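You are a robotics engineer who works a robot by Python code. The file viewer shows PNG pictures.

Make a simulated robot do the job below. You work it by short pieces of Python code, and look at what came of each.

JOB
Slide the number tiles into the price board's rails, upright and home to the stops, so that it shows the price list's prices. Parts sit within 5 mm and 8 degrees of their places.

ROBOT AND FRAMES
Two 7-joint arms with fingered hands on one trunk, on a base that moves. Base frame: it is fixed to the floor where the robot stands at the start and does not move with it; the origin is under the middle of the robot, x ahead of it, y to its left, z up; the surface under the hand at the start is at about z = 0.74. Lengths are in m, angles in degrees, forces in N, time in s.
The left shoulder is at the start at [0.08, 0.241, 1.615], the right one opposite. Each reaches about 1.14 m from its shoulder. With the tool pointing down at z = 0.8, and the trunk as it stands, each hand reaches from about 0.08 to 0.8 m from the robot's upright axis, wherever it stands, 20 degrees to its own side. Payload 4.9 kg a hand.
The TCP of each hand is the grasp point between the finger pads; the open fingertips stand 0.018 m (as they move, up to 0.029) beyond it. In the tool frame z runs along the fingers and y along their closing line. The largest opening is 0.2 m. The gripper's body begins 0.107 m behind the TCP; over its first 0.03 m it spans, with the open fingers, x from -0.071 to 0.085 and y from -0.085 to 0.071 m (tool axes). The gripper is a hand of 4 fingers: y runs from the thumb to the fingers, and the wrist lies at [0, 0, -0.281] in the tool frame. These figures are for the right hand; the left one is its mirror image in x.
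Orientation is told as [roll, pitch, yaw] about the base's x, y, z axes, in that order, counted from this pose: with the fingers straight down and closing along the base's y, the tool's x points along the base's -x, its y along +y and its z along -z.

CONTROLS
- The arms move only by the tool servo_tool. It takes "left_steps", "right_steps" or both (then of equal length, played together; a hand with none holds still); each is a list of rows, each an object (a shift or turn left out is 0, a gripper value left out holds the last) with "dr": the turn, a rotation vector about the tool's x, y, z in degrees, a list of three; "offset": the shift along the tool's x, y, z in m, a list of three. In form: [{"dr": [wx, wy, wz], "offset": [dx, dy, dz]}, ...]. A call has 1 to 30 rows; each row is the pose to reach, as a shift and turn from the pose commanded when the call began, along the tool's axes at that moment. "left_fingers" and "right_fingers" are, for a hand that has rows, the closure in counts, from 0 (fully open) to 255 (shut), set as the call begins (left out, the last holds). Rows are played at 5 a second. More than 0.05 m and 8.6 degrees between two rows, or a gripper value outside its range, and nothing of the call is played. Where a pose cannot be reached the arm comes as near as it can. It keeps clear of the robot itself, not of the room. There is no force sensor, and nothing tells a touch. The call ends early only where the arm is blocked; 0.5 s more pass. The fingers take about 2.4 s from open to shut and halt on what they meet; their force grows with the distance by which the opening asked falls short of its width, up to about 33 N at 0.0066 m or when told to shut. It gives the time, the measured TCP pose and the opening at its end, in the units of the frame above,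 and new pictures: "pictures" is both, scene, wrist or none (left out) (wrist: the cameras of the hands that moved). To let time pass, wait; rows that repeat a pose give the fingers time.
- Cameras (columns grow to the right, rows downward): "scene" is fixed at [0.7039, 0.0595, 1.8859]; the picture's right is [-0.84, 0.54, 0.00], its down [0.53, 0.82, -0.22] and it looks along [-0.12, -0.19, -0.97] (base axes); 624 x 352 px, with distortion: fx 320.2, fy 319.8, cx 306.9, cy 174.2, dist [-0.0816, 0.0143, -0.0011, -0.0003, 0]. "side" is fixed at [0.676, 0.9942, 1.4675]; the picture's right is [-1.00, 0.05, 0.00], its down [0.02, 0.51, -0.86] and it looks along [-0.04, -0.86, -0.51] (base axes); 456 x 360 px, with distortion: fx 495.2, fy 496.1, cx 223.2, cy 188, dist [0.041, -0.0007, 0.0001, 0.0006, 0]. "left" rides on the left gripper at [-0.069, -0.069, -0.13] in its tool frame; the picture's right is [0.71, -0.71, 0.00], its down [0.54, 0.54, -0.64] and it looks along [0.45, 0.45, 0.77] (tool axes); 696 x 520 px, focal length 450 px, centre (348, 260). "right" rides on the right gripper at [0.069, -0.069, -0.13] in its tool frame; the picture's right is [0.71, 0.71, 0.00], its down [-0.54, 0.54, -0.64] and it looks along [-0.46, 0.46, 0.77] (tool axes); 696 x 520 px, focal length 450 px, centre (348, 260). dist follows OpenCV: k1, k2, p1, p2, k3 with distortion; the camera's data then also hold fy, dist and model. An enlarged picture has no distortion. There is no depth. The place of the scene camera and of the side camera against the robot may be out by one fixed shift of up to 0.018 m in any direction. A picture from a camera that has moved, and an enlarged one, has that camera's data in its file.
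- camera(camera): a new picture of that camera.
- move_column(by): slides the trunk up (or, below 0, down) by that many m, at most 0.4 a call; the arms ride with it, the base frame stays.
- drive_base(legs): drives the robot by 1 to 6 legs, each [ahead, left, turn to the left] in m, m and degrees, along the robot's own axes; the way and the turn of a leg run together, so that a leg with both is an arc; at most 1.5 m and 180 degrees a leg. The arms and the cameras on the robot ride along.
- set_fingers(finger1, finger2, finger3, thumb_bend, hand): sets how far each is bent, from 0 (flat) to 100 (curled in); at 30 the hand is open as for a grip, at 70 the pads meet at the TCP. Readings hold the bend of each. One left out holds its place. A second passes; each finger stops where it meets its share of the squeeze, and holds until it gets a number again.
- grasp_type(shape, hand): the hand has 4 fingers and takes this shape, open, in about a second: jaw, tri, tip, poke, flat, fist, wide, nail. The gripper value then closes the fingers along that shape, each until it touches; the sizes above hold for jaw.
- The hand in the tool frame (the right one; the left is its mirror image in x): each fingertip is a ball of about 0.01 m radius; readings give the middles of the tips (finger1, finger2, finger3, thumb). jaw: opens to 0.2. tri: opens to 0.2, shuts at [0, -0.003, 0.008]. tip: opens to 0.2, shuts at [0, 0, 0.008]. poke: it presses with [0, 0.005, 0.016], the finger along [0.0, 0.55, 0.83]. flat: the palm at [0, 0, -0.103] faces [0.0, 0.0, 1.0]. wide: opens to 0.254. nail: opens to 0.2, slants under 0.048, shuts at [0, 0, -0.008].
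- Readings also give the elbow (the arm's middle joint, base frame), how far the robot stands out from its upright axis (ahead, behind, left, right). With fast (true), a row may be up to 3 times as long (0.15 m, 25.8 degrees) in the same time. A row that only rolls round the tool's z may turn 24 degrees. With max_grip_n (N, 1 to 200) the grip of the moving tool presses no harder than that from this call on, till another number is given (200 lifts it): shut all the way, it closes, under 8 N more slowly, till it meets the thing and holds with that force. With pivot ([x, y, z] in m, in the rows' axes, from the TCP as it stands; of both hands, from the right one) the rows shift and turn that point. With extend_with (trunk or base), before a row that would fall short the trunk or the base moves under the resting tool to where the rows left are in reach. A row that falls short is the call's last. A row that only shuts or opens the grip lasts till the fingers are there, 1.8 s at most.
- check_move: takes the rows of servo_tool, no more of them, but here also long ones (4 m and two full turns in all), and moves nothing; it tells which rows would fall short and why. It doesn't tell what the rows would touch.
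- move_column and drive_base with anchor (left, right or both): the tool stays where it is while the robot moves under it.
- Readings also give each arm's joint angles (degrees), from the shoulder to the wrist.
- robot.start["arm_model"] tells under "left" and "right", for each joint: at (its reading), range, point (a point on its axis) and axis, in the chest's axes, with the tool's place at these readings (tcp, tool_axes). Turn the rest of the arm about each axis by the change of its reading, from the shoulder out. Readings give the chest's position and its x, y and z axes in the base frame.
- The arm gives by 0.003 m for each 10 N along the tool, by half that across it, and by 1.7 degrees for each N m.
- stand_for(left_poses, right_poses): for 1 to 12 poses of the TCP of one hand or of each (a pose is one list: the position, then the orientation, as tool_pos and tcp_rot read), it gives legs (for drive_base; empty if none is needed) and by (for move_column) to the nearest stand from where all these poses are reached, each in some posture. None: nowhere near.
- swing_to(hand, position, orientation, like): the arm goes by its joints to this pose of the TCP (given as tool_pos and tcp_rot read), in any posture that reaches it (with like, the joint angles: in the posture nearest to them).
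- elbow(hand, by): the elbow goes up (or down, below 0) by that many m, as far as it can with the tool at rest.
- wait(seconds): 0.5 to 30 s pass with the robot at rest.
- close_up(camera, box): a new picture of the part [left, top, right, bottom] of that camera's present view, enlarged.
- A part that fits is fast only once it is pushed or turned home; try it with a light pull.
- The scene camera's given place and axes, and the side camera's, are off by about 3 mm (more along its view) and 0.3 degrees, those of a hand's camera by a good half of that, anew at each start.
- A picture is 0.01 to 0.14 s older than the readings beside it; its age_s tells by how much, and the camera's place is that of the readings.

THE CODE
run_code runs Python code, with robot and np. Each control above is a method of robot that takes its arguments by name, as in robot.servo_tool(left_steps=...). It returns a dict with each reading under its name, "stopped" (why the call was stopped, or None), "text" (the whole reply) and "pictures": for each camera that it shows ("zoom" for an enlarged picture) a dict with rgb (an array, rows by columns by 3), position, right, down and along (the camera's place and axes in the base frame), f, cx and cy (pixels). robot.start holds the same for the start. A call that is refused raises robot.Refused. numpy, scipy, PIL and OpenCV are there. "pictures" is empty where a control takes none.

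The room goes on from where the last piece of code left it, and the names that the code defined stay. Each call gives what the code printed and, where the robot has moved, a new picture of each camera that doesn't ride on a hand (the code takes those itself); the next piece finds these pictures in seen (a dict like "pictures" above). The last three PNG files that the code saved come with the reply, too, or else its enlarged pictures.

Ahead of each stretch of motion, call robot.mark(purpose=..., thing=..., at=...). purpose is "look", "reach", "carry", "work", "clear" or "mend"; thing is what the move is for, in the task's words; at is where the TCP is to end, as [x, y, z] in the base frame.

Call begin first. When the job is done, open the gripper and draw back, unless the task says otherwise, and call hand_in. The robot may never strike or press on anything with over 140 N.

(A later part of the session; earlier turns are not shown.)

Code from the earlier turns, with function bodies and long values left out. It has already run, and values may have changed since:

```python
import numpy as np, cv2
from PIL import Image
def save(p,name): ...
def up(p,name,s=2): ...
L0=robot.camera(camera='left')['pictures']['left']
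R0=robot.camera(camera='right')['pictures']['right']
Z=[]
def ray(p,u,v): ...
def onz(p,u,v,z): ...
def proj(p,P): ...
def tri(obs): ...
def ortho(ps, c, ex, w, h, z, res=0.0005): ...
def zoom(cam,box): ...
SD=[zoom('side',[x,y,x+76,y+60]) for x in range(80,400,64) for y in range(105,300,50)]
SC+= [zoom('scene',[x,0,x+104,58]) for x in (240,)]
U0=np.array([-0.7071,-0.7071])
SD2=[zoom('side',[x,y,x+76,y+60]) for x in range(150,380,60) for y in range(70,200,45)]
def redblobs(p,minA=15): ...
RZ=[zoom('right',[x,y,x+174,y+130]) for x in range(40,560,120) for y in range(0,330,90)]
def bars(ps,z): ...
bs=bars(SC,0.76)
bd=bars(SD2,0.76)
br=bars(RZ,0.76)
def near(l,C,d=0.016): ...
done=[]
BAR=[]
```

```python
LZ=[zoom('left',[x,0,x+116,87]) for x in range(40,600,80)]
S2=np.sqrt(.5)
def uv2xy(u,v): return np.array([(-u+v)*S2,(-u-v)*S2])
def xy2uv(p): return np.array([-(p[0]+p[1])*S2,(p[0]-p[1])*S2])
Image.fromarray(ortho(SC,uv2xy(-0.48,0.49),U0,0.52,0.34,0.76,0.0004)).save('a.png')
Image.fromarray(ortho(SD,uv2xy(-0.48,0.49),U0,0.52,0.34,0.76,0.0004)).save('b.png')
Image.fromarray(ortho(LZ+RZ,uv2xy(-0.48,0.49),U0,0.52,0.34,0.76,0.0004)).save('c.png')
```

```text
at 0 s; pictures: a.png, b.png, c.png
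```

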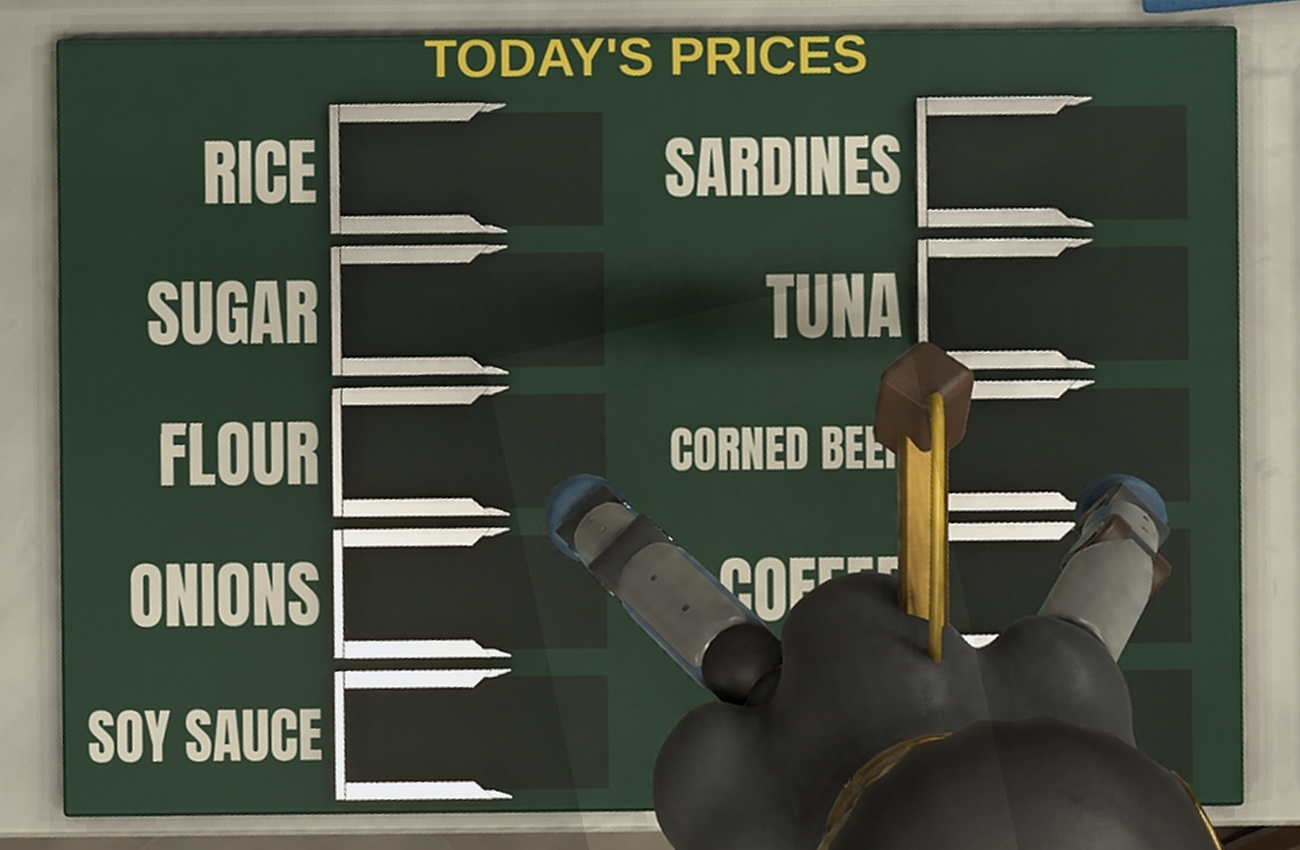

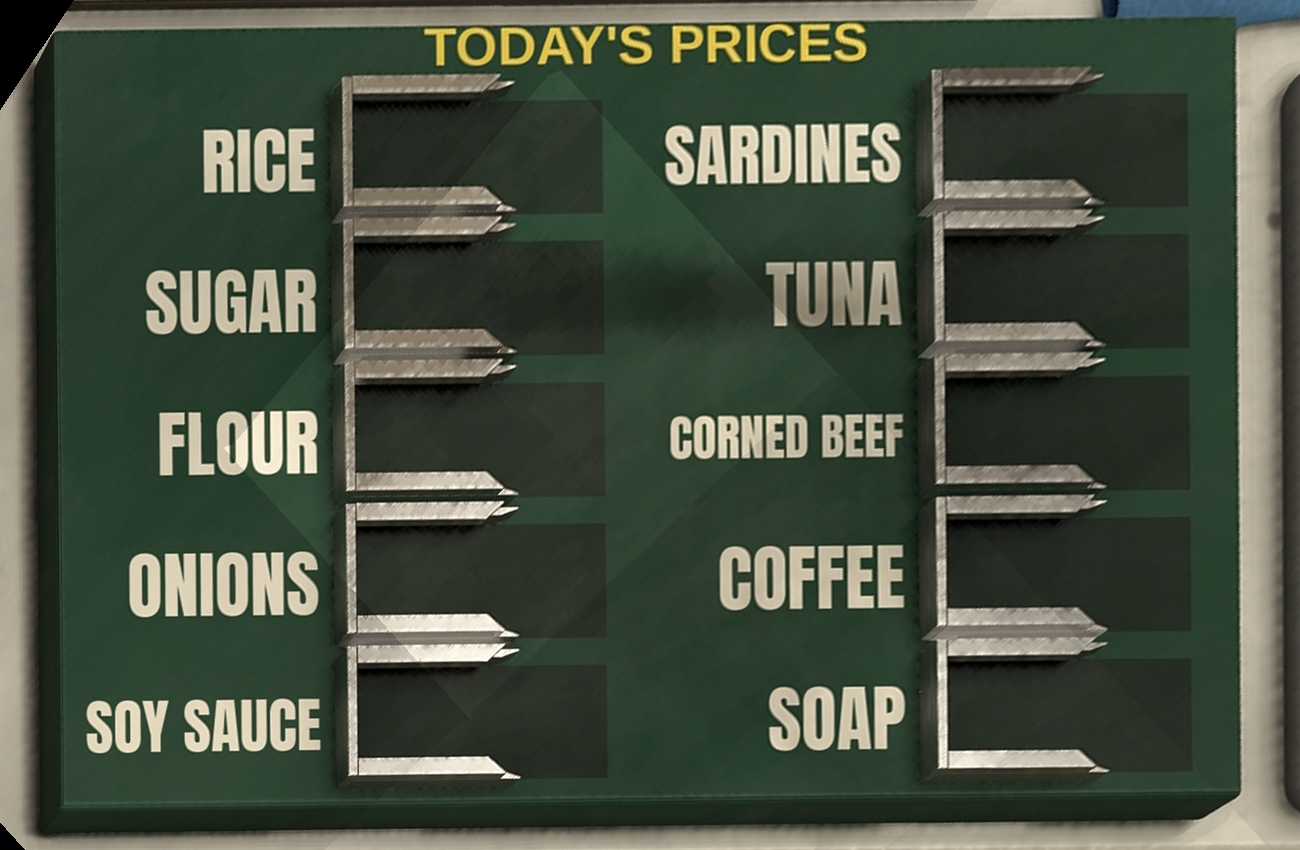

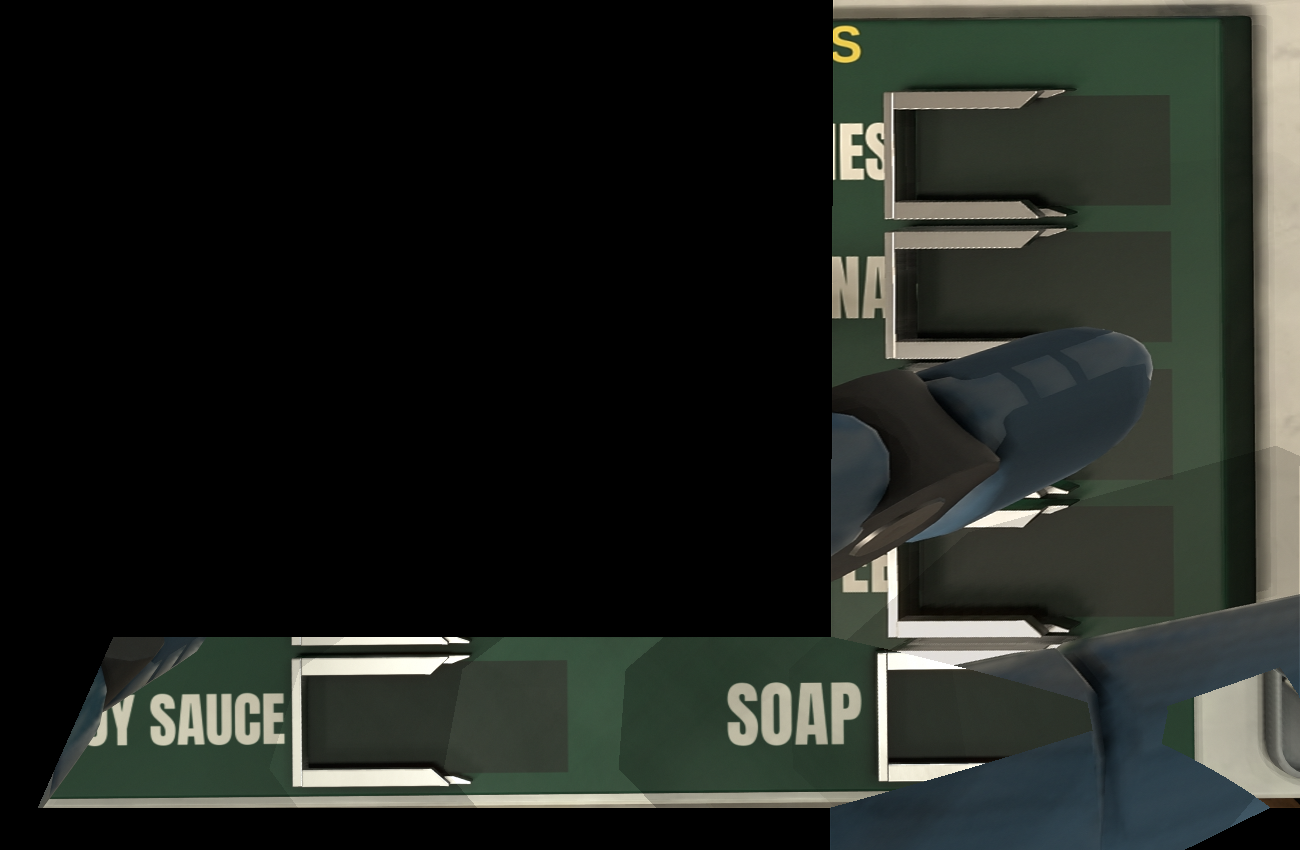

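```python
from scipy.optimize import least_squares
from scipy.spatial.transform import Rotation as Rot
CP={'sc':np.array(SC[0]['position']),'sd':np.array(SD[0]['position']),'r':np.array(R0['position']),'l':np.array(L0['position'])}
def opt(px,py,c=(-0.48,0.49),W=1300,H=850,res=0.0004,z=0.76):
    return np.r_[uv2xy(c[0]+(px-W/2)*res,c[1]-(py-H/2)*res),z]
F={ 'rice_t':dict(sc=(602,112),sd=(602,100)),'rice_b':dict(sc=(603,225),sd=(603,213)),
 'soy_t':dict(sc=(607,676),sd=(607,665),l=(567,661)),'soy_b':dict(sc=(608,788),sd=(607,778),l=(568,772)),
 'sar_t':dict(sc=(1186,105),sd=(1187,93),r=(1170,95)),'sar_b':dict(sc=(1187,218),sd=(1188,206),r=(1170,205)),
 'tun_t':dict(sc=(1188,246),sd=(1189,234),r=(1171,232)),'tun_b':dict(sc=(1188,359),sd=(1189,347),r=(1171,342)),
 'cor_t':dict(sc=(1189,388),sd=(1189,376),r=(1172,369)),'cor_b':dict(sc=(1190,501),sd=(1190,489),r=(1173,479)),
 'cof_b':dict(sc=(1191,642),sd=(1191,630),r=(1175,616)),
 'sar_stop_tl':dict(sc=(917,97),sd=(932,70),r=(884,93)),'sar_stop_bl':dict(sc=(918,227),sd=(933,199),r=(885,218)),
 'soy_stop_bl':dict(sc=(336,800),sd=(347,775),l=(293,786)),'soy_stop_tl':dict(sc=(335,670),sd=(346,646),l=(292,659)),
 'soap_stop_bl':dict(sd=(936,769),l=(879,781)),
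 'sar_lip_ti':dict(sc=(1057,112),sd=(1071,85),r=(1021,107)),'sar_lip_bi':dict(sc=(1058,208),sd=(1072,180),r=(1022,200)),
 'sar_tip_t':dict(sc=(1092,97),sd=(1104,74),r=(1067,90)),
 'brd_tr':dict(sc=(1236,29),sd=(1236,17),r=(1220,20)),
}
OBS=[]; names=[]
for n,o in F.items():
    names.append(n)
    for c,(px,py) in o.items():
        d=opt(px,py)-CP[c]; OBS.append((len(names)-1,c,d/np.linalg.norm(d),0.0004))
for i,(b,d,r) in enumerate(BAR):
    o={c:x for c,x in (('sc',b),('sd',d),('r',r)) if x is not None}
    if len(o)<2 or 'sd' not in o: continue
    names.append(f'bar{i}')
    for c,x in o.items(): OBS.append((len(names)-1,c,ray(x['p'],*x['uv'])[1],0.0002))
cams=['sc','sd','r','l']
def unpack(x): return x[:3],{c:(x[3+6*i:6+6*i],x[6+6*i:9+6*i]) for i,c in enumerate(cams)},x[27:].reshape(-1,3)
def resf(x):
    sh,cc,X=unpack(x); r=[sh/0.012]
    for c in cams:
        f=1 if c in('sc','sd') else 0.55
        r+= [cc[c][0]/(0.003*f),cc[c][1]/(np.radians(0.25)*f)]
    RR={c:Rot.from_rotvec(cc[c][1]).as_matrix() for c in cams}
    for k,c,d,s in OBS:
        o=CP[c]+cc[c][0]+(sh if c in('sc','sd') else 0); dd=RR[c]@d; q=X[k]-o
        r.append((q-dd*(q@dd))/s)
    return np.concatenate(r)
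X0=[]
for k in range(len(names)):
    kk,c,d,s=[o for o in OBS if o[0]==k][0]; X0.append(CP[c]+d*(0.76-CP[c][2])/d[2])
sol=least_squares(resf,np.r_[np.zeros(27),np.ravel(X0)],loss='soft_l1')
sh,cc,X=unpack(sol.x); print('shift',sh.round(4)); 
for c in cams: print(c,cc[c][0].round(4),np.degrees(cc[c][1]).round(2))
print('rms',np.sqrt(np.mean(sol.fun[27:]**2)))
for n,P in zip(names,X): print(n,P.round(4),xy2uv(P).round(4))
```

```text
shift [ 0.0114  0.006  -0.0083]
sc [ 0.0005 -0.001  -0.001 ] [ 0.15 -0.1  -0.06]
sd [0.0001 0.0014 0.0005] [ 0.02 -0.03 -0.07]
r [0.0006 0.     0.0022] [ 0.03 -0.04 -0.  ]
l [-0.0008 -0.0001 -0.0017] [-0.02  0.04  0.01]
rms 0.27027071614937137
rice_t [ 0.8014 -0.0736  0.7546] [-0.5147  0.6187]
rice_b [ 0.7693 -0.042   0.7546] [-0.5143  0.5737]
soy_t [0.6412 0.084  0.7543] [-0.5128  0.394 ]
soy_b [0.6093 0.1154 0.7539] [-0.5124  0.3492]
sar_t [ 0.6385 -0.2398  0.7546] [-0.2819  0.6211]
sar_b [ 0.6065 -0.2082  0.7547] [-0.2816  0.576 ]
tun_t [ 0.5983 -0.2006  0.7547] [-0.2813  0.5649]
tun_b [ 0.5665 -0.1687  0.7547] [-0.2813  0.5199]
cor_t [ 0.5583 -0.1609  0.7545] [-0.281   0.5085]
cor_b [ 0.5261 -0.1293  0.7545] [-0.2806  0.4635]
cof_b [ 0.4861 -0.0899  0.7543] [-0.2801  0.4072]
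sar_stop_tl [ 0.7165 -0.1649  0.7607] [-0.3901  0.6232]
sar_stop_bl [ 0.6803 -0.1291  0.7606] [-0.3898  0.5723]
soy_stop_bl [0.6833 0.1948 0.76  ] [-0.6209  0.3455]
soy_stop_tl [0.7196 0.1589 0.7601] [-0.6212  0.3965]
soap_stop_bl [0.52   0.0284 0.7597] [-0.3878  0.3477]
sar_lip_ti [ 0.6734 -0.1998  0.7606] [-0.3348  0.6174]
sar_lip_bi [ 0.6465 -0.1734  0.7605] [-0.3345  0.5798]
sar_tip_t [ 0.6673 -0.2149  0.7583] [-0.3199  0.6238]
brd_tr [ 0.646  -0.2756  0.7542] [-0.2619  0.6517]
bar0 [ 0.478  -0.4924  0.7567] [0.0102 0.6862]
bar1 [ 0.5565 -0.4903  0.7566] [-0.0468  0.7402]
bar2 [ 0.6356 -0.5269  0.7564] [-0.0769  0.822 ]
bar4 [ 0.6179 -0.432   0.7563] [-0.1315  0.7424]
bar5 [ 0.6822 -0.3532  0.7601] [-0.2326  0.7321]
bar6 [ 0.2068 -0.5983  0.756 ] [0.2768 0.5693]
bar7 [ 0.1228 -0.5019  0.7561] [0.2681 0.4417]
bar8 [ 0.2089 -0.5351  0.7561] [0.2307 0.5261]
bar9 [ 0.1876 -0.4531  0.7559] [0.1877 0.4531]
bar10 [ 0.1409 -0.4272  0.7558] [0.2024 0.4016]
bar11 [ 0.2974 -0.5019  0.7564] [0.1446 0.5652]
bar12 [ 0.2169 -0.3032  0.7595] [0.061  0.3678]
bar13 [ 0.346  -0.3759  0.7598] [0.0212 0.5105]
bar14 [ 0.2995 -0.3206  0.7597] [0.0149 0.4384]
bar15 [ 0.4035 -0.3754  0.7599] [-0.0198  0.5508]
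bar16 [ 0.4691 -0.3506  0.7602] [-0.0838  0.5796]
bar17 [ 0.3169 -0.2156  0.7598] [-0.0716  0.3765]
bar18 [ 0.4102 -0.2256  0.7599] [-0.1305  0.4496]
bar19 [ 0.4722 -0.2129  0.7598] [-0.1834  0.4844]
bar20 [ 0.4191 -0.1311  0.7597] [-0.2036  0.3891]
at 0 s; pictures: none, as the robot has not moved
```

```python
CORR={c:(cc[c][0]+(sh if c in('sc','sd') else 0),Rot.from_rotvec(cc[c][1]).as_matrix()) for c in cams}
def fix(p,c):
    q=dict(p); t,Rm=CORR[c]; q['position']=np.array(p['position'])+t
    for k in('right','down','along'): q[k]=Rm@np.array(p[k])
    return q
z0=fix(Z[0],'r')
def uvz(P): return np.r_[xy2uv(P),P[2]].round(4)
top=[onz(z0,x/1.5,y/1.5,0.7564) for x,y in [(593,338),(828,340),(821,501),(596,500)]]
print('top',[uvz(t) for t in top],[round(np.linalg.norm(top[i]-top[(i+1)%4]),4) for i in range(4)])
for zz in (0.74,0.741,0.742,0.743,0.744):
    print(zz,[uvz(onz(z0,x/1.5,y/1.5,zz)) for x,y in [(571,293),(851,295),(571,298),(851,300),(842,458),(576,457),(599,302),(824,303)]])
print('bar',[uvz(onz(z0,x/1.5,y/1.5,0.7564)) for x,y in [(794,359),(814,359),(808,488),(789,487)]])
up(zoom('side',[290,165,330,200]),'a.png',2)
up(robot.camera(camera='scene')['pictures']['scene'],'b.png',2)
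up(robot.camera(camera='side')['pictures']['side'],'c.png',2.5)
```

```text
top [array([-0.071 ,  0.6931,  0.7564]), array([-0.0714,  0.6575,  0.7564]), array([-0.0988,  0.6577,  0.7564]), array([-0.0985,  0.6935,  0.7564])] [np.float64(0.0355), np.float64(0.0274), np.float64(0.0358), np.float64(0.0276)]
0.74 [array([-0.0712,  0.6971,  0.74  ]), array([-0.0716,  0.6532,  0.74  ]), array([-0.072 ,  0.6971,  0.74  ]), array([-0.0724,  0.6531,  0.74  ]), array([-0.1   ,  0.6535,  0.74  ]), array([-0.0997,  0.6974,  0.74  ]), array([-0.0727,  0.6927,  0.74  ]), array([-0.0729,  0.6574,  0.74  ])]
0.741 [array([-0.0707,  0.697 ,  0.741 ]), array([-0.0711,  0.6532,  0.741 ]), array([-0.0715,  0.6971,  0.741 ]), array([-0.072 ,  0.6532,  0.741 ]), array([-0.0995,  0.6536,  0.741 ]), array([-0.0992,  0.6973,  0.741 ]), array([-0.0722,  0.6927,  0.741 ]), array([-0.0725,  0.6574,  0.741 ])]
0.742 [array([-0.0703,  0.697 ,  0.742 ]), array([-0.0707,  0.6533,  0.742 ]), array([-0.0711,  0.697 ,  0.742 ]), array([-0.0715,  0.6533,  0.742 ]), array([-0.0989,  0.6536,  0.742 ]), array([-0.0986,  0.6973,  0.742 ]), array([-0.0718,  0.6927,  0.742 ]), array([-0.072 ,  0.6575,  0.742 ])]
0.743 [array([-0.0698,  0.6969,  0.743 ]), array([-0.0702,  0.6534,  0.743 ]), array([-0.0706,  0.6969,  0.743 ]), array([-0.0711,  0.6534,  0.743 ]), array([-0.0984,  0.6537,  0.743 ]), array([-0.0981,  0.6972,  0.743 ]), array([-0.0713,  0.6926,  0.743 ]), array([-0.0716,  0.6575,  0.743 ])]
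0.744 [array([-0.0694,  0.6969,  0.744 ]), array([-0.0698,  0.6535,  0.744 ]), array([-0.0702,  0.6969,  0.744 ]), array([-0.0706,  0.6534,  0.744 ]), array([-0.0979,  0.6538,  0.744 ]), array([-0.0976,  0.6971,  0.744 ]), array([-0.0708,  0.6926,  0.744 ]), array([-0.0711,  0.6576,  0.744 ])]
bar [array([-0.0744,  0.6626,  0.7564]), array([-0.0745,  0.6595,  0.7564]), array([-0.0965,  0.6598,  0.7564]), array([-0.0963,  0.6628,  0.7564])]
at 0 s; pictures: a.png, b.png, c.png
```

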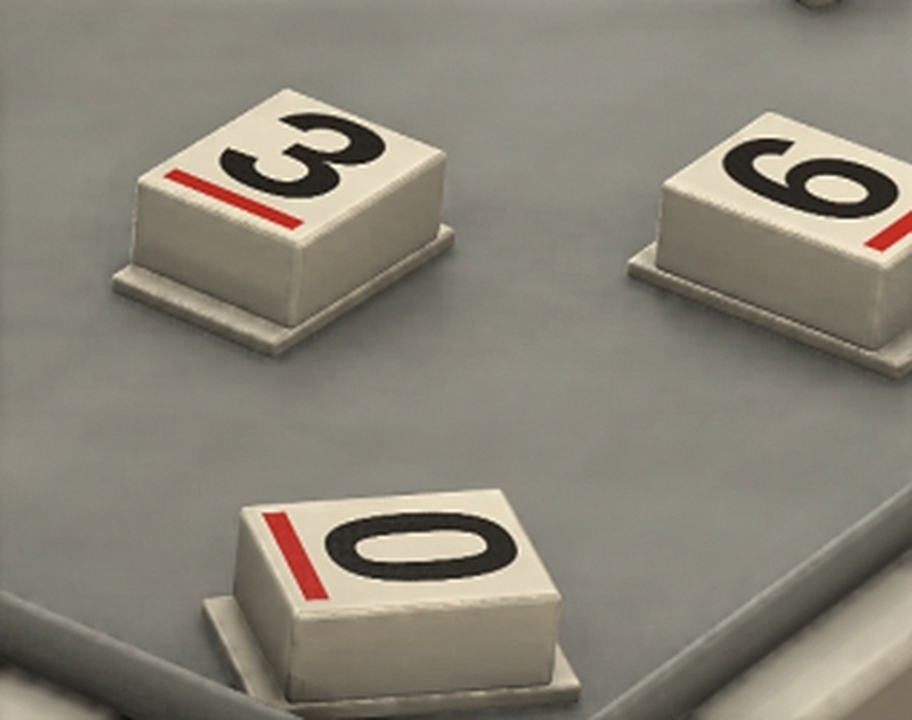

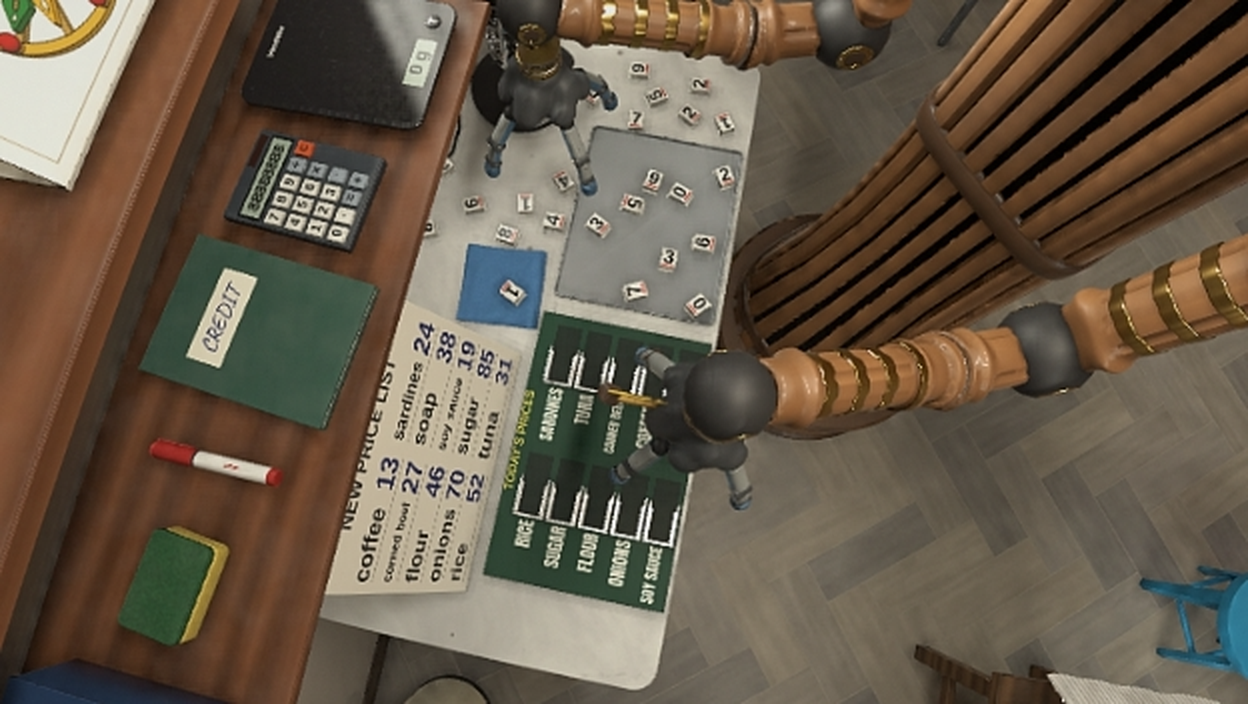

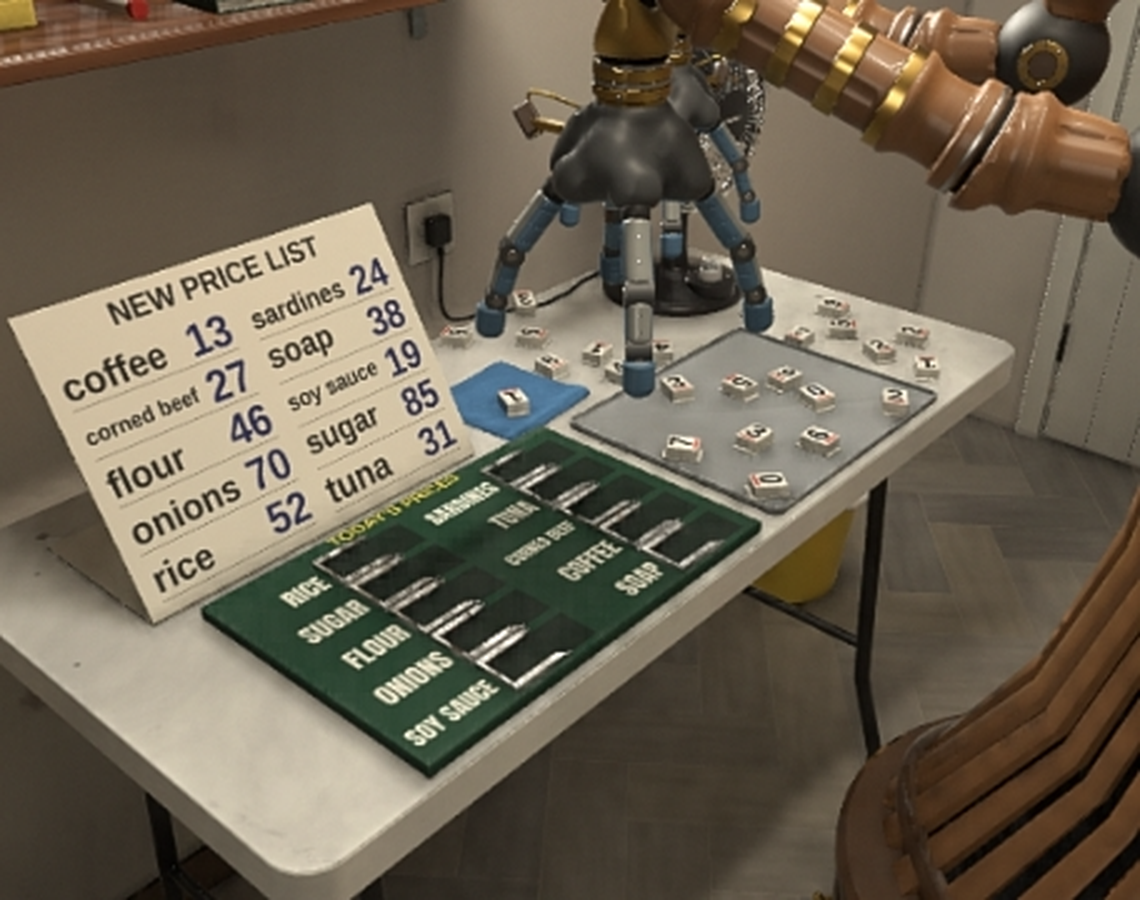

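```python
PS=fix(robot.start['pictures']['scene'],'sc'); PD=fix(robot.start['pictures']['side'],'sd'); PR=fix(R0,'r')
def T2(a,b): 
    X,e=tri([(PS,a[0]/2,a[1]/2),(PD,b[0]/2.5,b[1]/2.5)]); return uvz(X),e
print('sign bl',T2((467,592),(153,622)),'br',T2((521,351),(472,453)))
print('24',T2((427,335),(368,276)),'13',T2((390,469),(208,335)),'31',T2((505,368),(438,438)))
print('sign TL guess',[uvz(onz(PD,9/2.5,319/2.5,z)) for z in (0.98,1.0,1.02)],'TR',[uvz(onz(PD,371/2.5,203/2.5,z)) for z in (0.98,1.0,1.02)])
print('marker cap',T2((274,478),(112,8)))
for z in (1.25,1.3,1.33,1.36):
    print(z,'shelf scene',uvz(onz(PS,488/2,10/2,z)),uvz(onz(PS,300/2,690/2,z)),'side',uvz(onz(PD,5/2.5,62/2.5,z)),uvz(onz(PD,200/2.5,25/2.5,z)))
print('fan base',[uvz(onz(PD,x/2.5,y/2.5,0.745)) for x,y in [(672,314),(742,290),(605,290)]])
print('socket',[uvz(onz(PD,440/2.5,230/2.5,z)) for z in (0.8,0.85,0.9)])
print('table back edge',uvz(onz(PR,100/1.5,365/1.5,0.74)),uvz(onz(PR,215/1.5,580/1.5,0.74)))
up(zoom('side',[240,10,320,130]),'a.png',2.5)
up(zoom('scene',[215,0,330,70]),'b.png',2)
up(zoom('side',[160,70,250,145]),'c.png',2.5)
```

```text
sign bl (array([-0.769 ,  0.6687,  0.7474]), [0.001, 0.001]) br (array([-0.3435,  0.6802,  0.7401]), [0.0031, 0.0031])
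24 (array([-0.3867,  0.7879,  0.9409]), [0.0035, 0.0035]) 13 (array([-0.5924,  0.7881,  0.9398]), [0.0036, 0.0036]) 31 (array([-0.3841,  0.6936,  0.7719]), [0.0018, 0.0018])
sign TL guess [array([-0.7449,  0.8794,  0.98  ]), array([-0.7636,  0.8334,  1.    ]), array([-0.7824,  0.7875,  1.02  ])] TR [array([-0.3016,  0.8832,  0.98  ]), array([-0.3388,  0.8371,  1.    ]), array([-0.3761,  0.791 ,  1.02  ])]
marker cap (array([-0.6196,  0.798 ,  1.2462]), [0.0094, 0.0094])
1.25 shelf scene [-0.0467  0.7186  1.25  ] [-0.794   0.7075  1.25  ] side [-0.7835  0.681   1.25  ] [-0.6163  0.6901  1.25  ]
1.3 shelf scene [-0.087  0.698  1.3  ] [-0.7747  0.6878  1.3   ] side [-0.8815  0.4656  1.3   ] [-0.7542  0.4725  1.3   ]
1.33 shelf scene [-0.1112  0.6857  1.33  ] [-0.7631  0.676   1.33  ] side [-0.9403  0.3363  1.33  ] [-0.8369  0.342   1.33  ]
1.36 shelf scene [-0.1354  0.6733  1.36  ] [-0.7515  0.6641  1.36  ] side [-0.9991  0.2071  1.36  ] [-0.9196  0.2114  1.36  ]
fan base [array([0.1124, 0.7458, 0.745 ]), array([0.25  , 0.7223, 0.745 ]), array([0.115 , 0.8725, 0.745 ])]
socket [array([0.0233, 1.1257, 0.8   ]), array([-0.069 ,  1.0235,  0.85  ]), array([-0.1613,  0.9214,  0.9   ])]
table back edge [-0.1805  0.943   0.74  ] [-0.4124  0.9388  0.74  ]
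at 0 s; pictures: a.png, b.png, c.png
```

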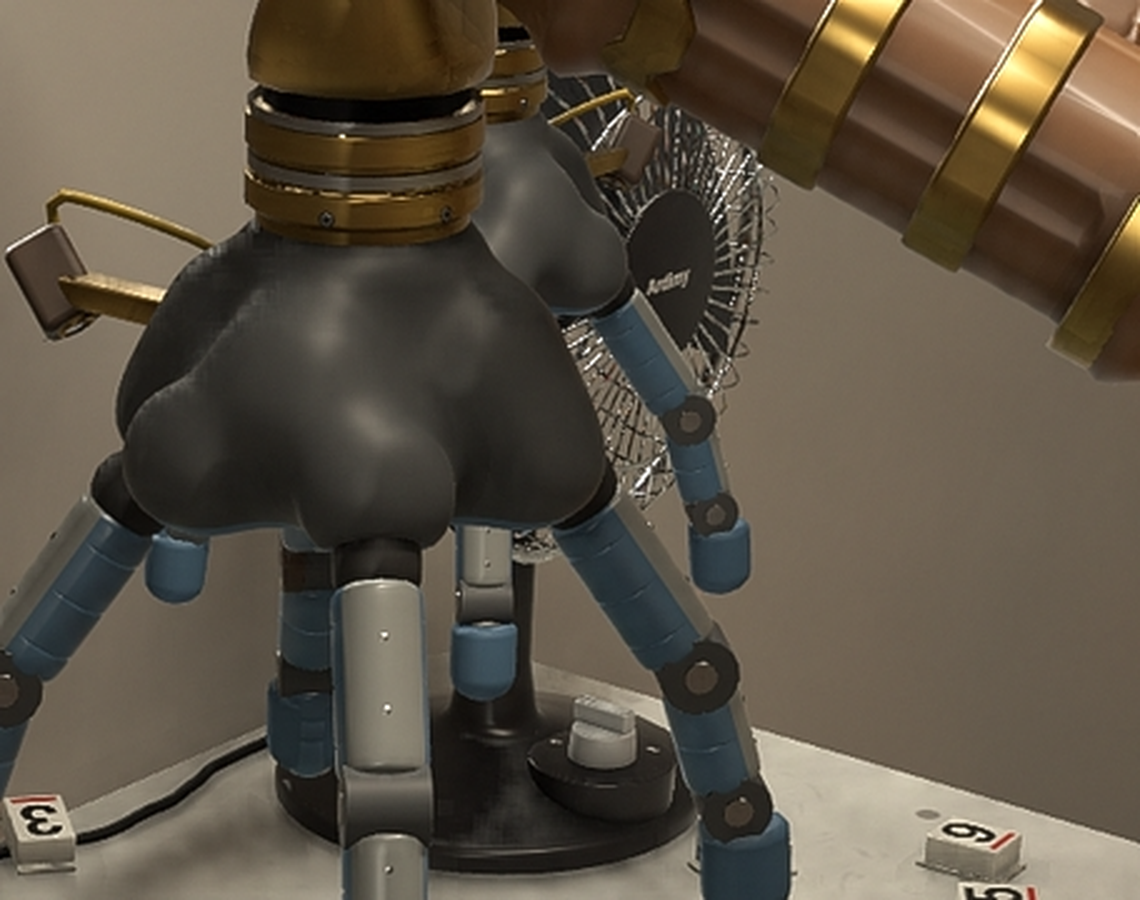

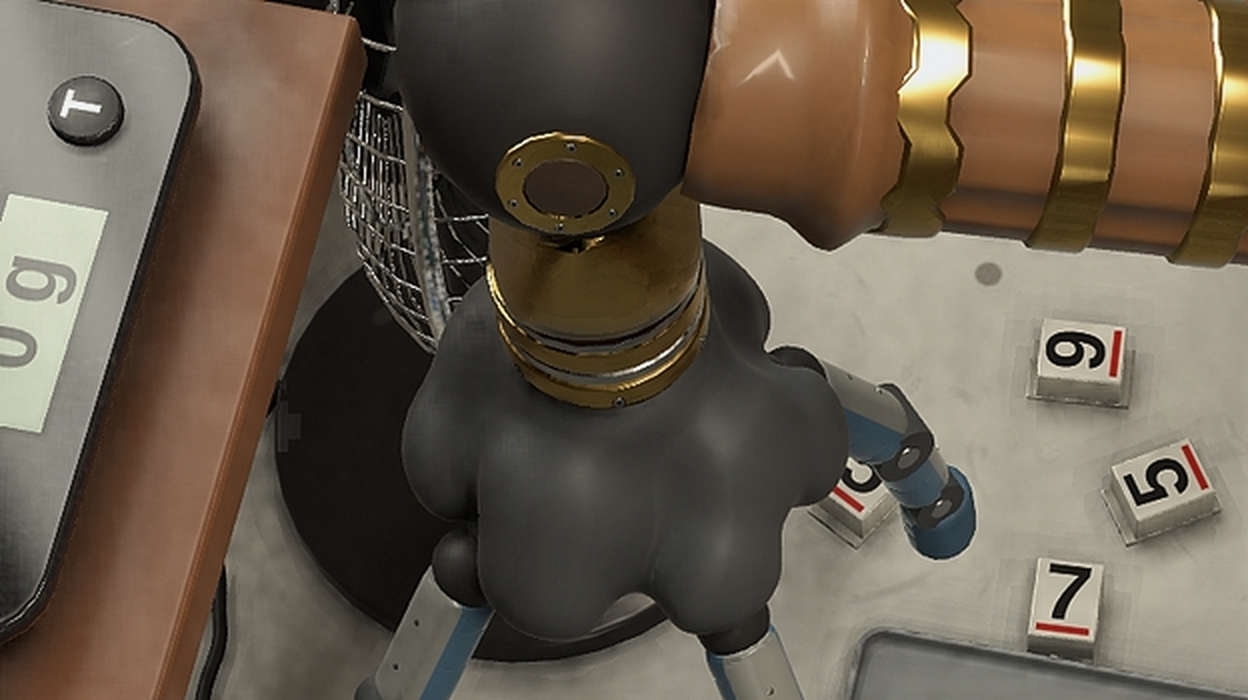

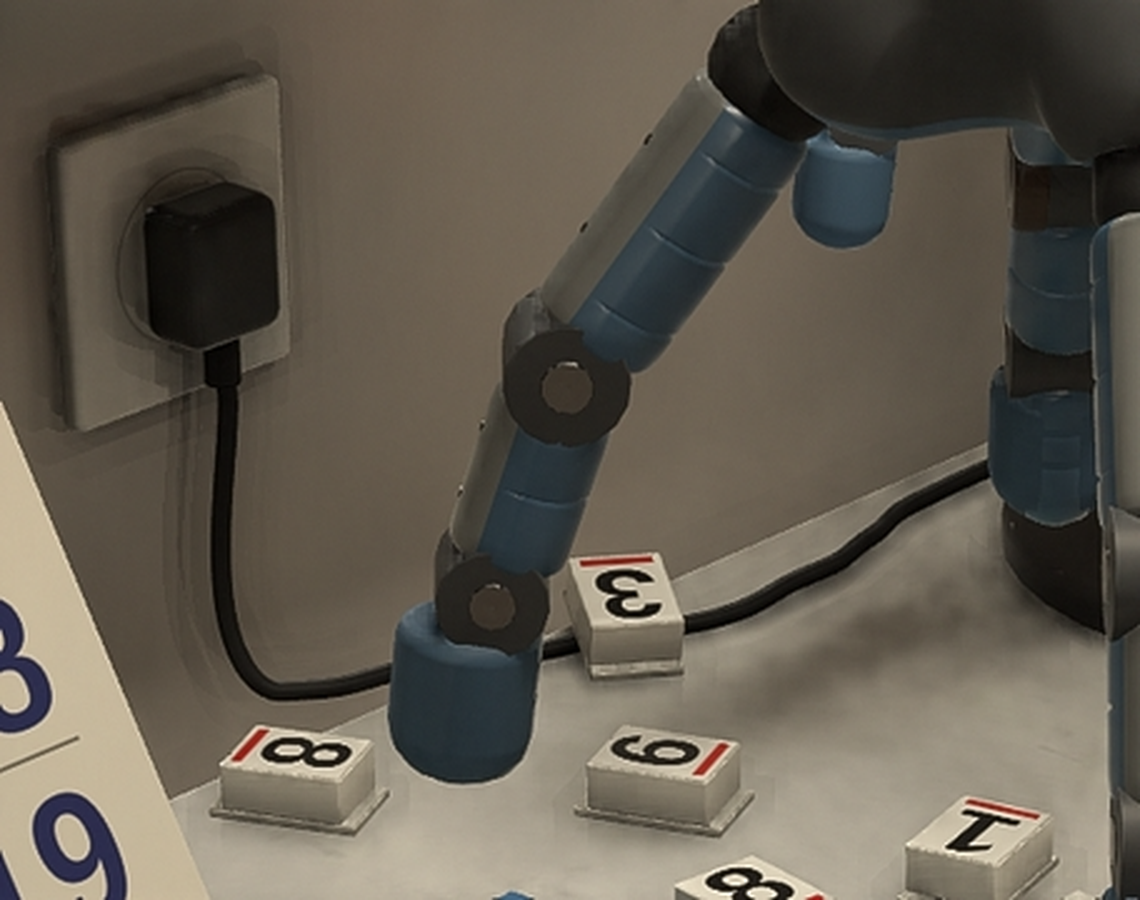

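```python
PL=fix(L0,'l')
print('chair legs floor',[uvz(onz(PL,x/1.5,y/1.5,0)) for x,y in [(355,380),(378,485),(105,382),(160,485)]])
print('chair seat',[uvz(onz(PL,x/1.5,y/1.5,0.45)) for x,y in [(330,540),(130,560)]], 'scene',[uvz(onz(PS,x/2,y/2,z)) for x,y,z in [(920,650,0),(1040,675,0.45),(1140,578,0)]])
print('stool',[uvz(onz(PL,x/1.5,y/1.5,0)) for x,y in [(500,557),(437,572)]])
print('base rim',[uvz(onz(PS,x/2,y/2,0.1)) for x,y in [(733,290),(815,438),(790,218)]])
print('table leg',[uvz(onz(PD,x/2.5,y/2.5,z)) for x,y,z in [(880,485,0.69),(150,795,0.69)]],'bin',uvz(onz(PD,800/2.5,600/2.5,0)))
AM=robot.start['arm_model']
def fk(side,q):
    m=AM[side]; T=np.eye(4); pts=[]
    for i in range(7):
        a=np.array(m['axis'][i]); a/=np.linalg.norm(a); p=np.array(m['point'][i])
        pts.append((T@np.r_[p,1])[:3])
        Rm=Rot.from_rotvec(a*np.radians(q[i]-m['at'][i])).as_matrix(); Ti=np.eye(4); Ti[:3,:3]=Rm; Ti[:3,3]=p-Rm@p; T=T@Ti
    return (T@np.r_[m['tcp'],1])[:3], T[:3,:3]@np.array(m['tool_axes']).T, pts
RD=np.diag([-1.,1,-1])
def Rtool(yaw,roll=0,pitch=0): return Rot.from_euler('xyz',[roll,pitch,yaw],degrees=True).as_matrix()@RD
def ik(side,P,Rm,base,hd,dz,q0=None):
    Rb=Rot.from_euler('z',hd,degrees=True).as_matrix(); c=np.array([base[0],base[1],1.613+dz])+Rb@np.array([0.0076,-0.003,0])
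    p=Rb.T@(P-c); Rr=Rb.T@Rm; m=AM[side]; lo,hi=np.array(m['range']).T
    def f(q):
        a,b,_=fk(side,q); return np.r_[(a-p)*1000,np.degrees(Rot.from_matrix(b@Rr.T).as_rotvec())*3,q[2]*0.002]
    if q0 is None:
        az=np.degrees(np.arctan2(p[1]+0.24,p[0]-0.075)); yaw=np.degrees(np.arctan2(-Rr[0,1],Rr[1,1]))
        q0=np.clip([-az,20,0,80,0,-90,((-90+az-yaw+180)%360)-180],lo+1,hi-1)
    s=least_squares(f,q0,bounds=(lo,hi)); return s.x,np.linalg.norm(s.fun[:6]),[c+Rb@x for x in fk(side,s.x)[2]]
tests={'rice':(-0.61,0.598,0.768),'soy':(-0.61,0.372,0.768),'soap':(-0.30,0.372,0.82),'6a':(-0.07,0.39,0.82),'8b':(-0.15,0.85,0.745),'1a':(-0.24,0.72,0.755),'9b':(0.28,0.58,0.752),'2a':(0.07,0.38,0.8),'hid':(0.19,0.66,0.752)}
for ub,hd,dz in [(-0.33,-30,-0.14),(-0.28,-20,-0.12),(-0.36,-45,-0.18)]:
    print(ub,hd,dz)
    for n,(u,v,z) in tests.items():
        q,e,pts=ik('right',np.r_[uv2xy(u,v),z],Rtool(-45),uv2xy(ub,0),hd,dz)
        print('  ',n,q.round(0),round(e,1),'elbow',uvz(pts[3]))
```

```text
chair legs floor [array([-0.8206, -0.4794,  0.    ]), array([-0.8172, -0.8287,  0.    ]), array([-1.3816, -0.4851,  0.    ]), array([-1.3773, -0.8285,  0.    ])]
chair seat [array([-0.7763, -0.4643,  0.45  ]), array([-1.14  , -0.5212,  0.45  ])] scene [array([-0.8107, -0.4749,  0.    ]), array([-0.7544, -0.5236,  0.45  ]), array([-0.4969, -1.1178,  0.    ])]
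stool [array([-0.5099, -1.1357,  0.    ]), array([-0.6963, -1.2086,  0.    ])]
base rim [array([0.083 , 0.2405, 0.1   ]), array([-0.294 , -0.0574,  0.1   ]), array([0.3442, 0.1089, 0.1   ])]
table leg [array([-0.0159,  0.3346,  0.69  ]), array([-0.8654,  0.5381,  0.69  ])] bin [0.558 0.733 0.   ]
-0.33 -30 -0.14
   rice [-32.  30.   0.  57.   0. -88. -43.] 0.0 elbow [-0.3082  0.3195  1.1076]
   soy [-50.  11.  -0.  85.   0. -96. -25.] 0.0 elbow [-0.2336  0.1976  1.0433]
   soap [ -24.  -21.   -0.  125.    0. -104.  -51.] 0.0 elbow [-0.0436  0.0515  1.0401]
   6a [  26.  -26.   -0.  128.   -0. -102. -101.] 0.0 elbow [-0.1478 -0.0148  1.0541]
   8b [ 12.  39.  -0.  39.   0. -78. -87.] 0.0 elbow [-0.1318  0.4551  1.1515]
   1a [  3.  18.  -0.  74.   0. -92. -78.] 0.0 elbow [-0.1538  0.3149  1.0606]
   9b [  57.   18.    0.   74.   -0.  -92. -132.] 0.0 elbow [0.0013 0.274  1.061 ]
   2a [  53.  -20.    0.  121.   -0. -102. -128.] 0.0 elbow [-0.1865  0.0566  1.0382]
   hid [  46.   19.    0.   72.   -0.  -91. -121.] 0.0 elbow [-0.0216  0.3047  1.066 ]
-0.28 -20 -0.12
   rice [-26.  29.   0.  55.   0. -85. -39.] 0.0 elbow [-0.2941  0.3402  1.1253]
   soy [-44.  12.  -0.  81.   0. -93. -21.] 0.0 elbow [-0.222   0.2261  1.0655]
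   soap [ -22.  -22.    0.  123.    0. -101.  -43.] 0.0 elbow [2.000e-04 8.790e-02 1.064e+00]
   6a [ 32. -32.  -0. 129.  -0. -97. -97.] 0.0 elbow [-0.1197 -0.0218  1.0918]
   8b [ 20.  32.  -0.  47.   0. -80. -85.] 0.0 elbow [-0.1178  0.4523  1.1393]
   1a [ 10.  14.  -0.  77.   0. -91. -75.] 0.0 elbow [-0.1335  0.3205  1.0697]
   9b [  68.   12.    0.   79.   -0.  -91. -133.] 0.0 elbow [-0.0025  0.278   1.066 ]
   2a [  64.  -25.   -0.  122.   -0.  -97. -129.] 0.0 elbow [-0.1933  0.0595  1.0714]
   hid [  56.   14.    0.   77.   -0.  -91. -121.] 0.0 elbow [-0.0208  0.3046  1.0695]
-0.36 -45 -0.18
   rice [-44.  37.  -0.  52.   0. -89. -46.] 0.0 elbow [-0.3254  0.3006  1.1002]
   soy [ -60.   15.   -0.   85.    0. -101.  -30.] 0.0 elbow [-0.2532  0.1633  1.0131]
   soap [ -32.  -13.    0.  124.    0. -111.  -58.] 0.0 elbow [-0.0862  0.0347  0.9882]
   6a [   9.  -17.    0.  127.    0. -111.  -99.] 0.0 elbow [-0.1313 -0.0061  0.9936]
   8b [ -2.  56.  -9.  11.   8. -67. -87.] 3.2 elbow [-0.1345  0.4784  1.222 ]
   1a [-11.  26.  -0.  68.   0. -94. -79.] 0.0 elbow [-0.1616  0.3129  1.0505]
   9b [  39.   24.    0.   70.   -0.  -94. -129.] 0.0 elbow [0.0207 0.2563 1.0433]
   2a [  32.  -12.    0.  121.   -0. -109. -122.] 0.0 elbow [-0.1462  0.0383  0.9876]
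   hid [  28.   27.    0.   66.   -0.  -93. -118.] 0.0 elbow [-0.0051  0.2944  1.054 ]
at 0 s; pictures: none, as the robot has not moved
```

```python
import time
def rd(r,side='right'):
    return np.array(r[side+'_tool_pos'],float), Rtool(r[side+'_tcp_rot'][2],r[side+'_tcp_rot'][0],r[side+'_tcp_rot'][1])
def rows_from(P0,R0_,poses):
    return [dict(offset=[float(a) for a in R0_.T@(P-P0)],dr=[float(a) for a in np.degrees(Rot.from_matrix(R0_.T@Rm).as_rotvec())]) for P,Rm in poses]
def sm(t): t=np.clip(t,0,1); return t*t*(3-2*t)
P0,Rl=rd(robot.start,'left'); Pp=np.array([0.2,0.42,0.70]); N=20
poses=[]
for i in range(1,N+1):
    s=sm(i/N); P=P0+(Pp-P0)*s; P[2]=P0[2]+(Pp[2]-P0[2])*s**1.6; poses.append((P,Rl))
print(max(np.linalg.norm(poses[i+1][0]-poses[i][0]) for i in range(N-1)))
rows=rows_from(P0,Rl,poses)
print(robot.check_move(left_steps=rows)['text'])
```

```text
0.04905472622961138
every row is in reach
left fingertips at the last pose, as now bent (base frame): [[0.308, 0.419, 0.692], [0.198, 0.529, 0.692], [0.088, 0.419, 0.692], [0.198, 0.309, 0.692]]
at 0 s; pictures: scene, side
```

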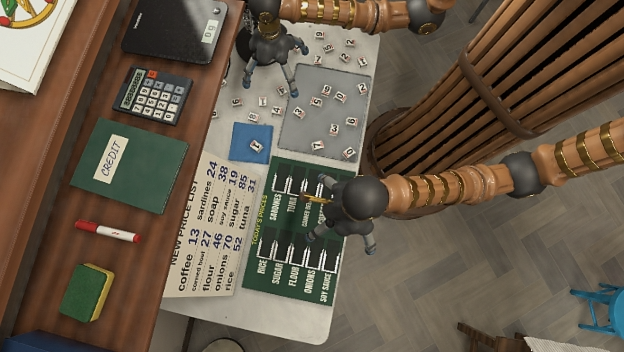

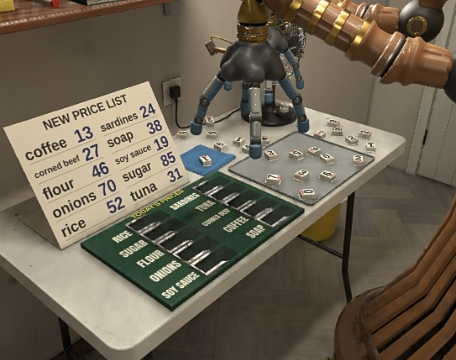

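```python
robot.mark(purpose='clear',thing='left hand out of the way of the price board',at=[0.2,0.42,0.70])
r=robot.servo_tool(left_steps=rows); print(r['stopped'],r['left_tool_pos'],r['left_elbow'],r['right_tool_pos'],r['chest position'])
SCb=[zoom('scene',[x,y,x+104,y+58]) for x in (190,285) for y in range(0,300,48)]
SDb=[zoom('side',[x,y,x+76,y+60]) for x in range(80,400,64) for y in range(105,300,50)]
robot.mark(purpose='reach',thing='stand before the price board and the tiles',at=[0.424,-0.416,0.945])
r=robot.drive_base(legs=[[0.167,0.289,-30]]); print(r['text'])
R1=robot.camera(camera='right')['pictures']['right']; up(R1,'a.png',1.5)
```

```text
None [0.1981, 0.419, 0.6978] [-0.1137, 0.2616, 1.2082] [0.4921, -0.4662, 0.9467] [0.0034, -0.0009, 1.6148]
time: 7.1
left_tool_pos: [0.6203, 0.4874, 0.6986]
left_tcp_rot: [0.1, 0.1, -30.5]
left_gripper_width: 0.2001
left_shape: jaw
left_bend: [30.0, 30.0, 30.0, 30.0]
left_fingertips: [[-0.1095, 0.0002, 0.0082], [0.0, 0.1088, 0.0082], [0.1096, 0.0, 0.0085], [-0.0002, -0.11, 0.0086]]
left_joint angles: [-1.3, -30.0, 23.4, 89.3, 12.9, -62.0, 64.5]
left_elbow: [0.2724, 0.5068, 1.2105]
right_tool_pos: [0.4236, -0.4248, 0.9462]
right_tcp_rot: [0.0, 0.2, -30.4]
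right_gripper_width: 0.1996
right_shape: jaw
right_bend: [30.0, 30.0, 30.0, 30.0]
right_fingertips: [[0.1093, -0.0004, 0.0079], [-0.0003, 0.1085, 0.0075], [-0.109, 0.0002, 0.0079], [0.0001, -0.1089, 0.0084]]
right_joint angles: [26.9, 2.1, 1.9, 101.6, -0.1, -103.8, -118.9]
right_elbow: [0.2128, -0.0712, 1.1684]
trunk travel left (down, up): [-0.633, 0.207]
robot x, y, heading: [0.238, 0.2259, -30.5]
stands out: [0.612, 0.3, 0.54, 0.587]
chest position: [0.2382, 0.2239, 1.6143]
chest axes: [[0.862, -0.5069, -0.0017], [0.5069, 0.862, -0.0003], [0.0017, -0.0006, 1.0]]
at 7 s; pictures: scene, side, a.png
```

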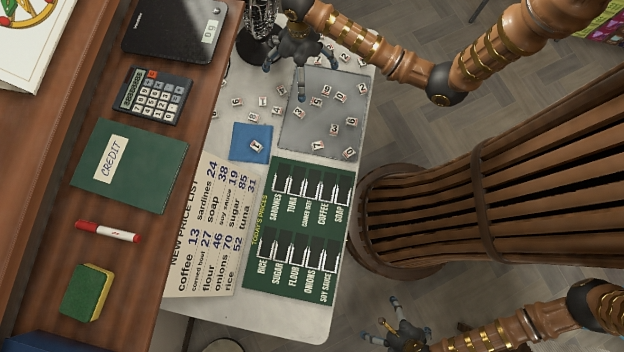

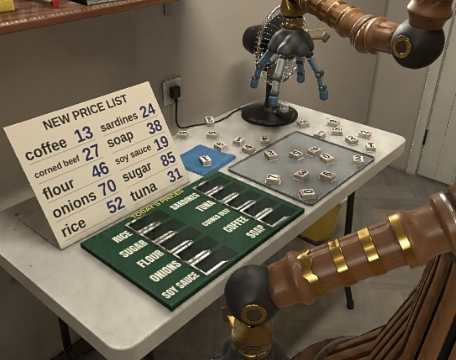

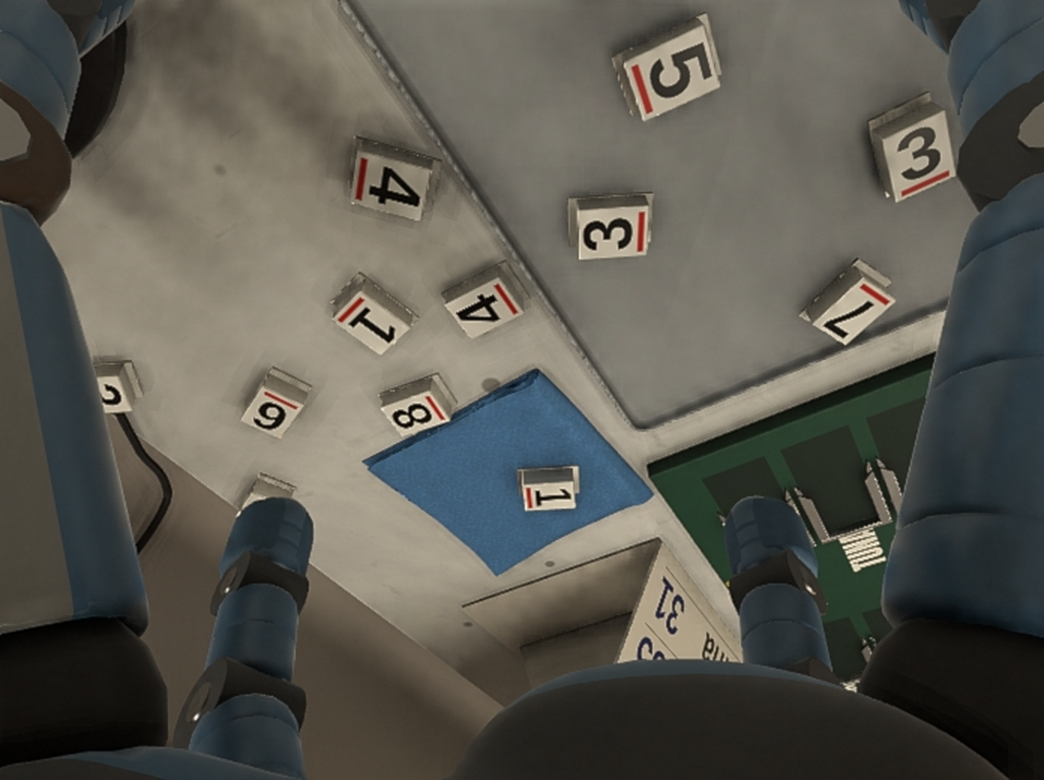

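```python
LOG=[r]
RZ1=[zoom('right',[x,y,x+174,y+130]) for x in range(40,560,120) for y in range(0,330,90)]
SDc=[zoom('side',[x,y,x+76,y+60]) for x in range(150,380,60) for y in range(70,200,45)]
SCc=[zoom('scene',[x,y,x+104,y+58]) for x in (190,240,285) for y in range(0,150,48)]
Image.fromarray(ortho([fix(p,'sd') for p in SDc],uv2xy(0.02,0.65),U0,0.64,0.62,0.7564,0.0005)).save('a.png')
Image.fromarray(ortho([fix(p,'sc') for p in SCc],uv2xy(0.02,0.65),U0,0.64,0.62,0.7564,0.0005)).save('b.png')
up(zoom('side',[230,15,340,135]),'c.png',2.5)
```

```text
at 7 s; pictures: a.png, b.png, c.png
```

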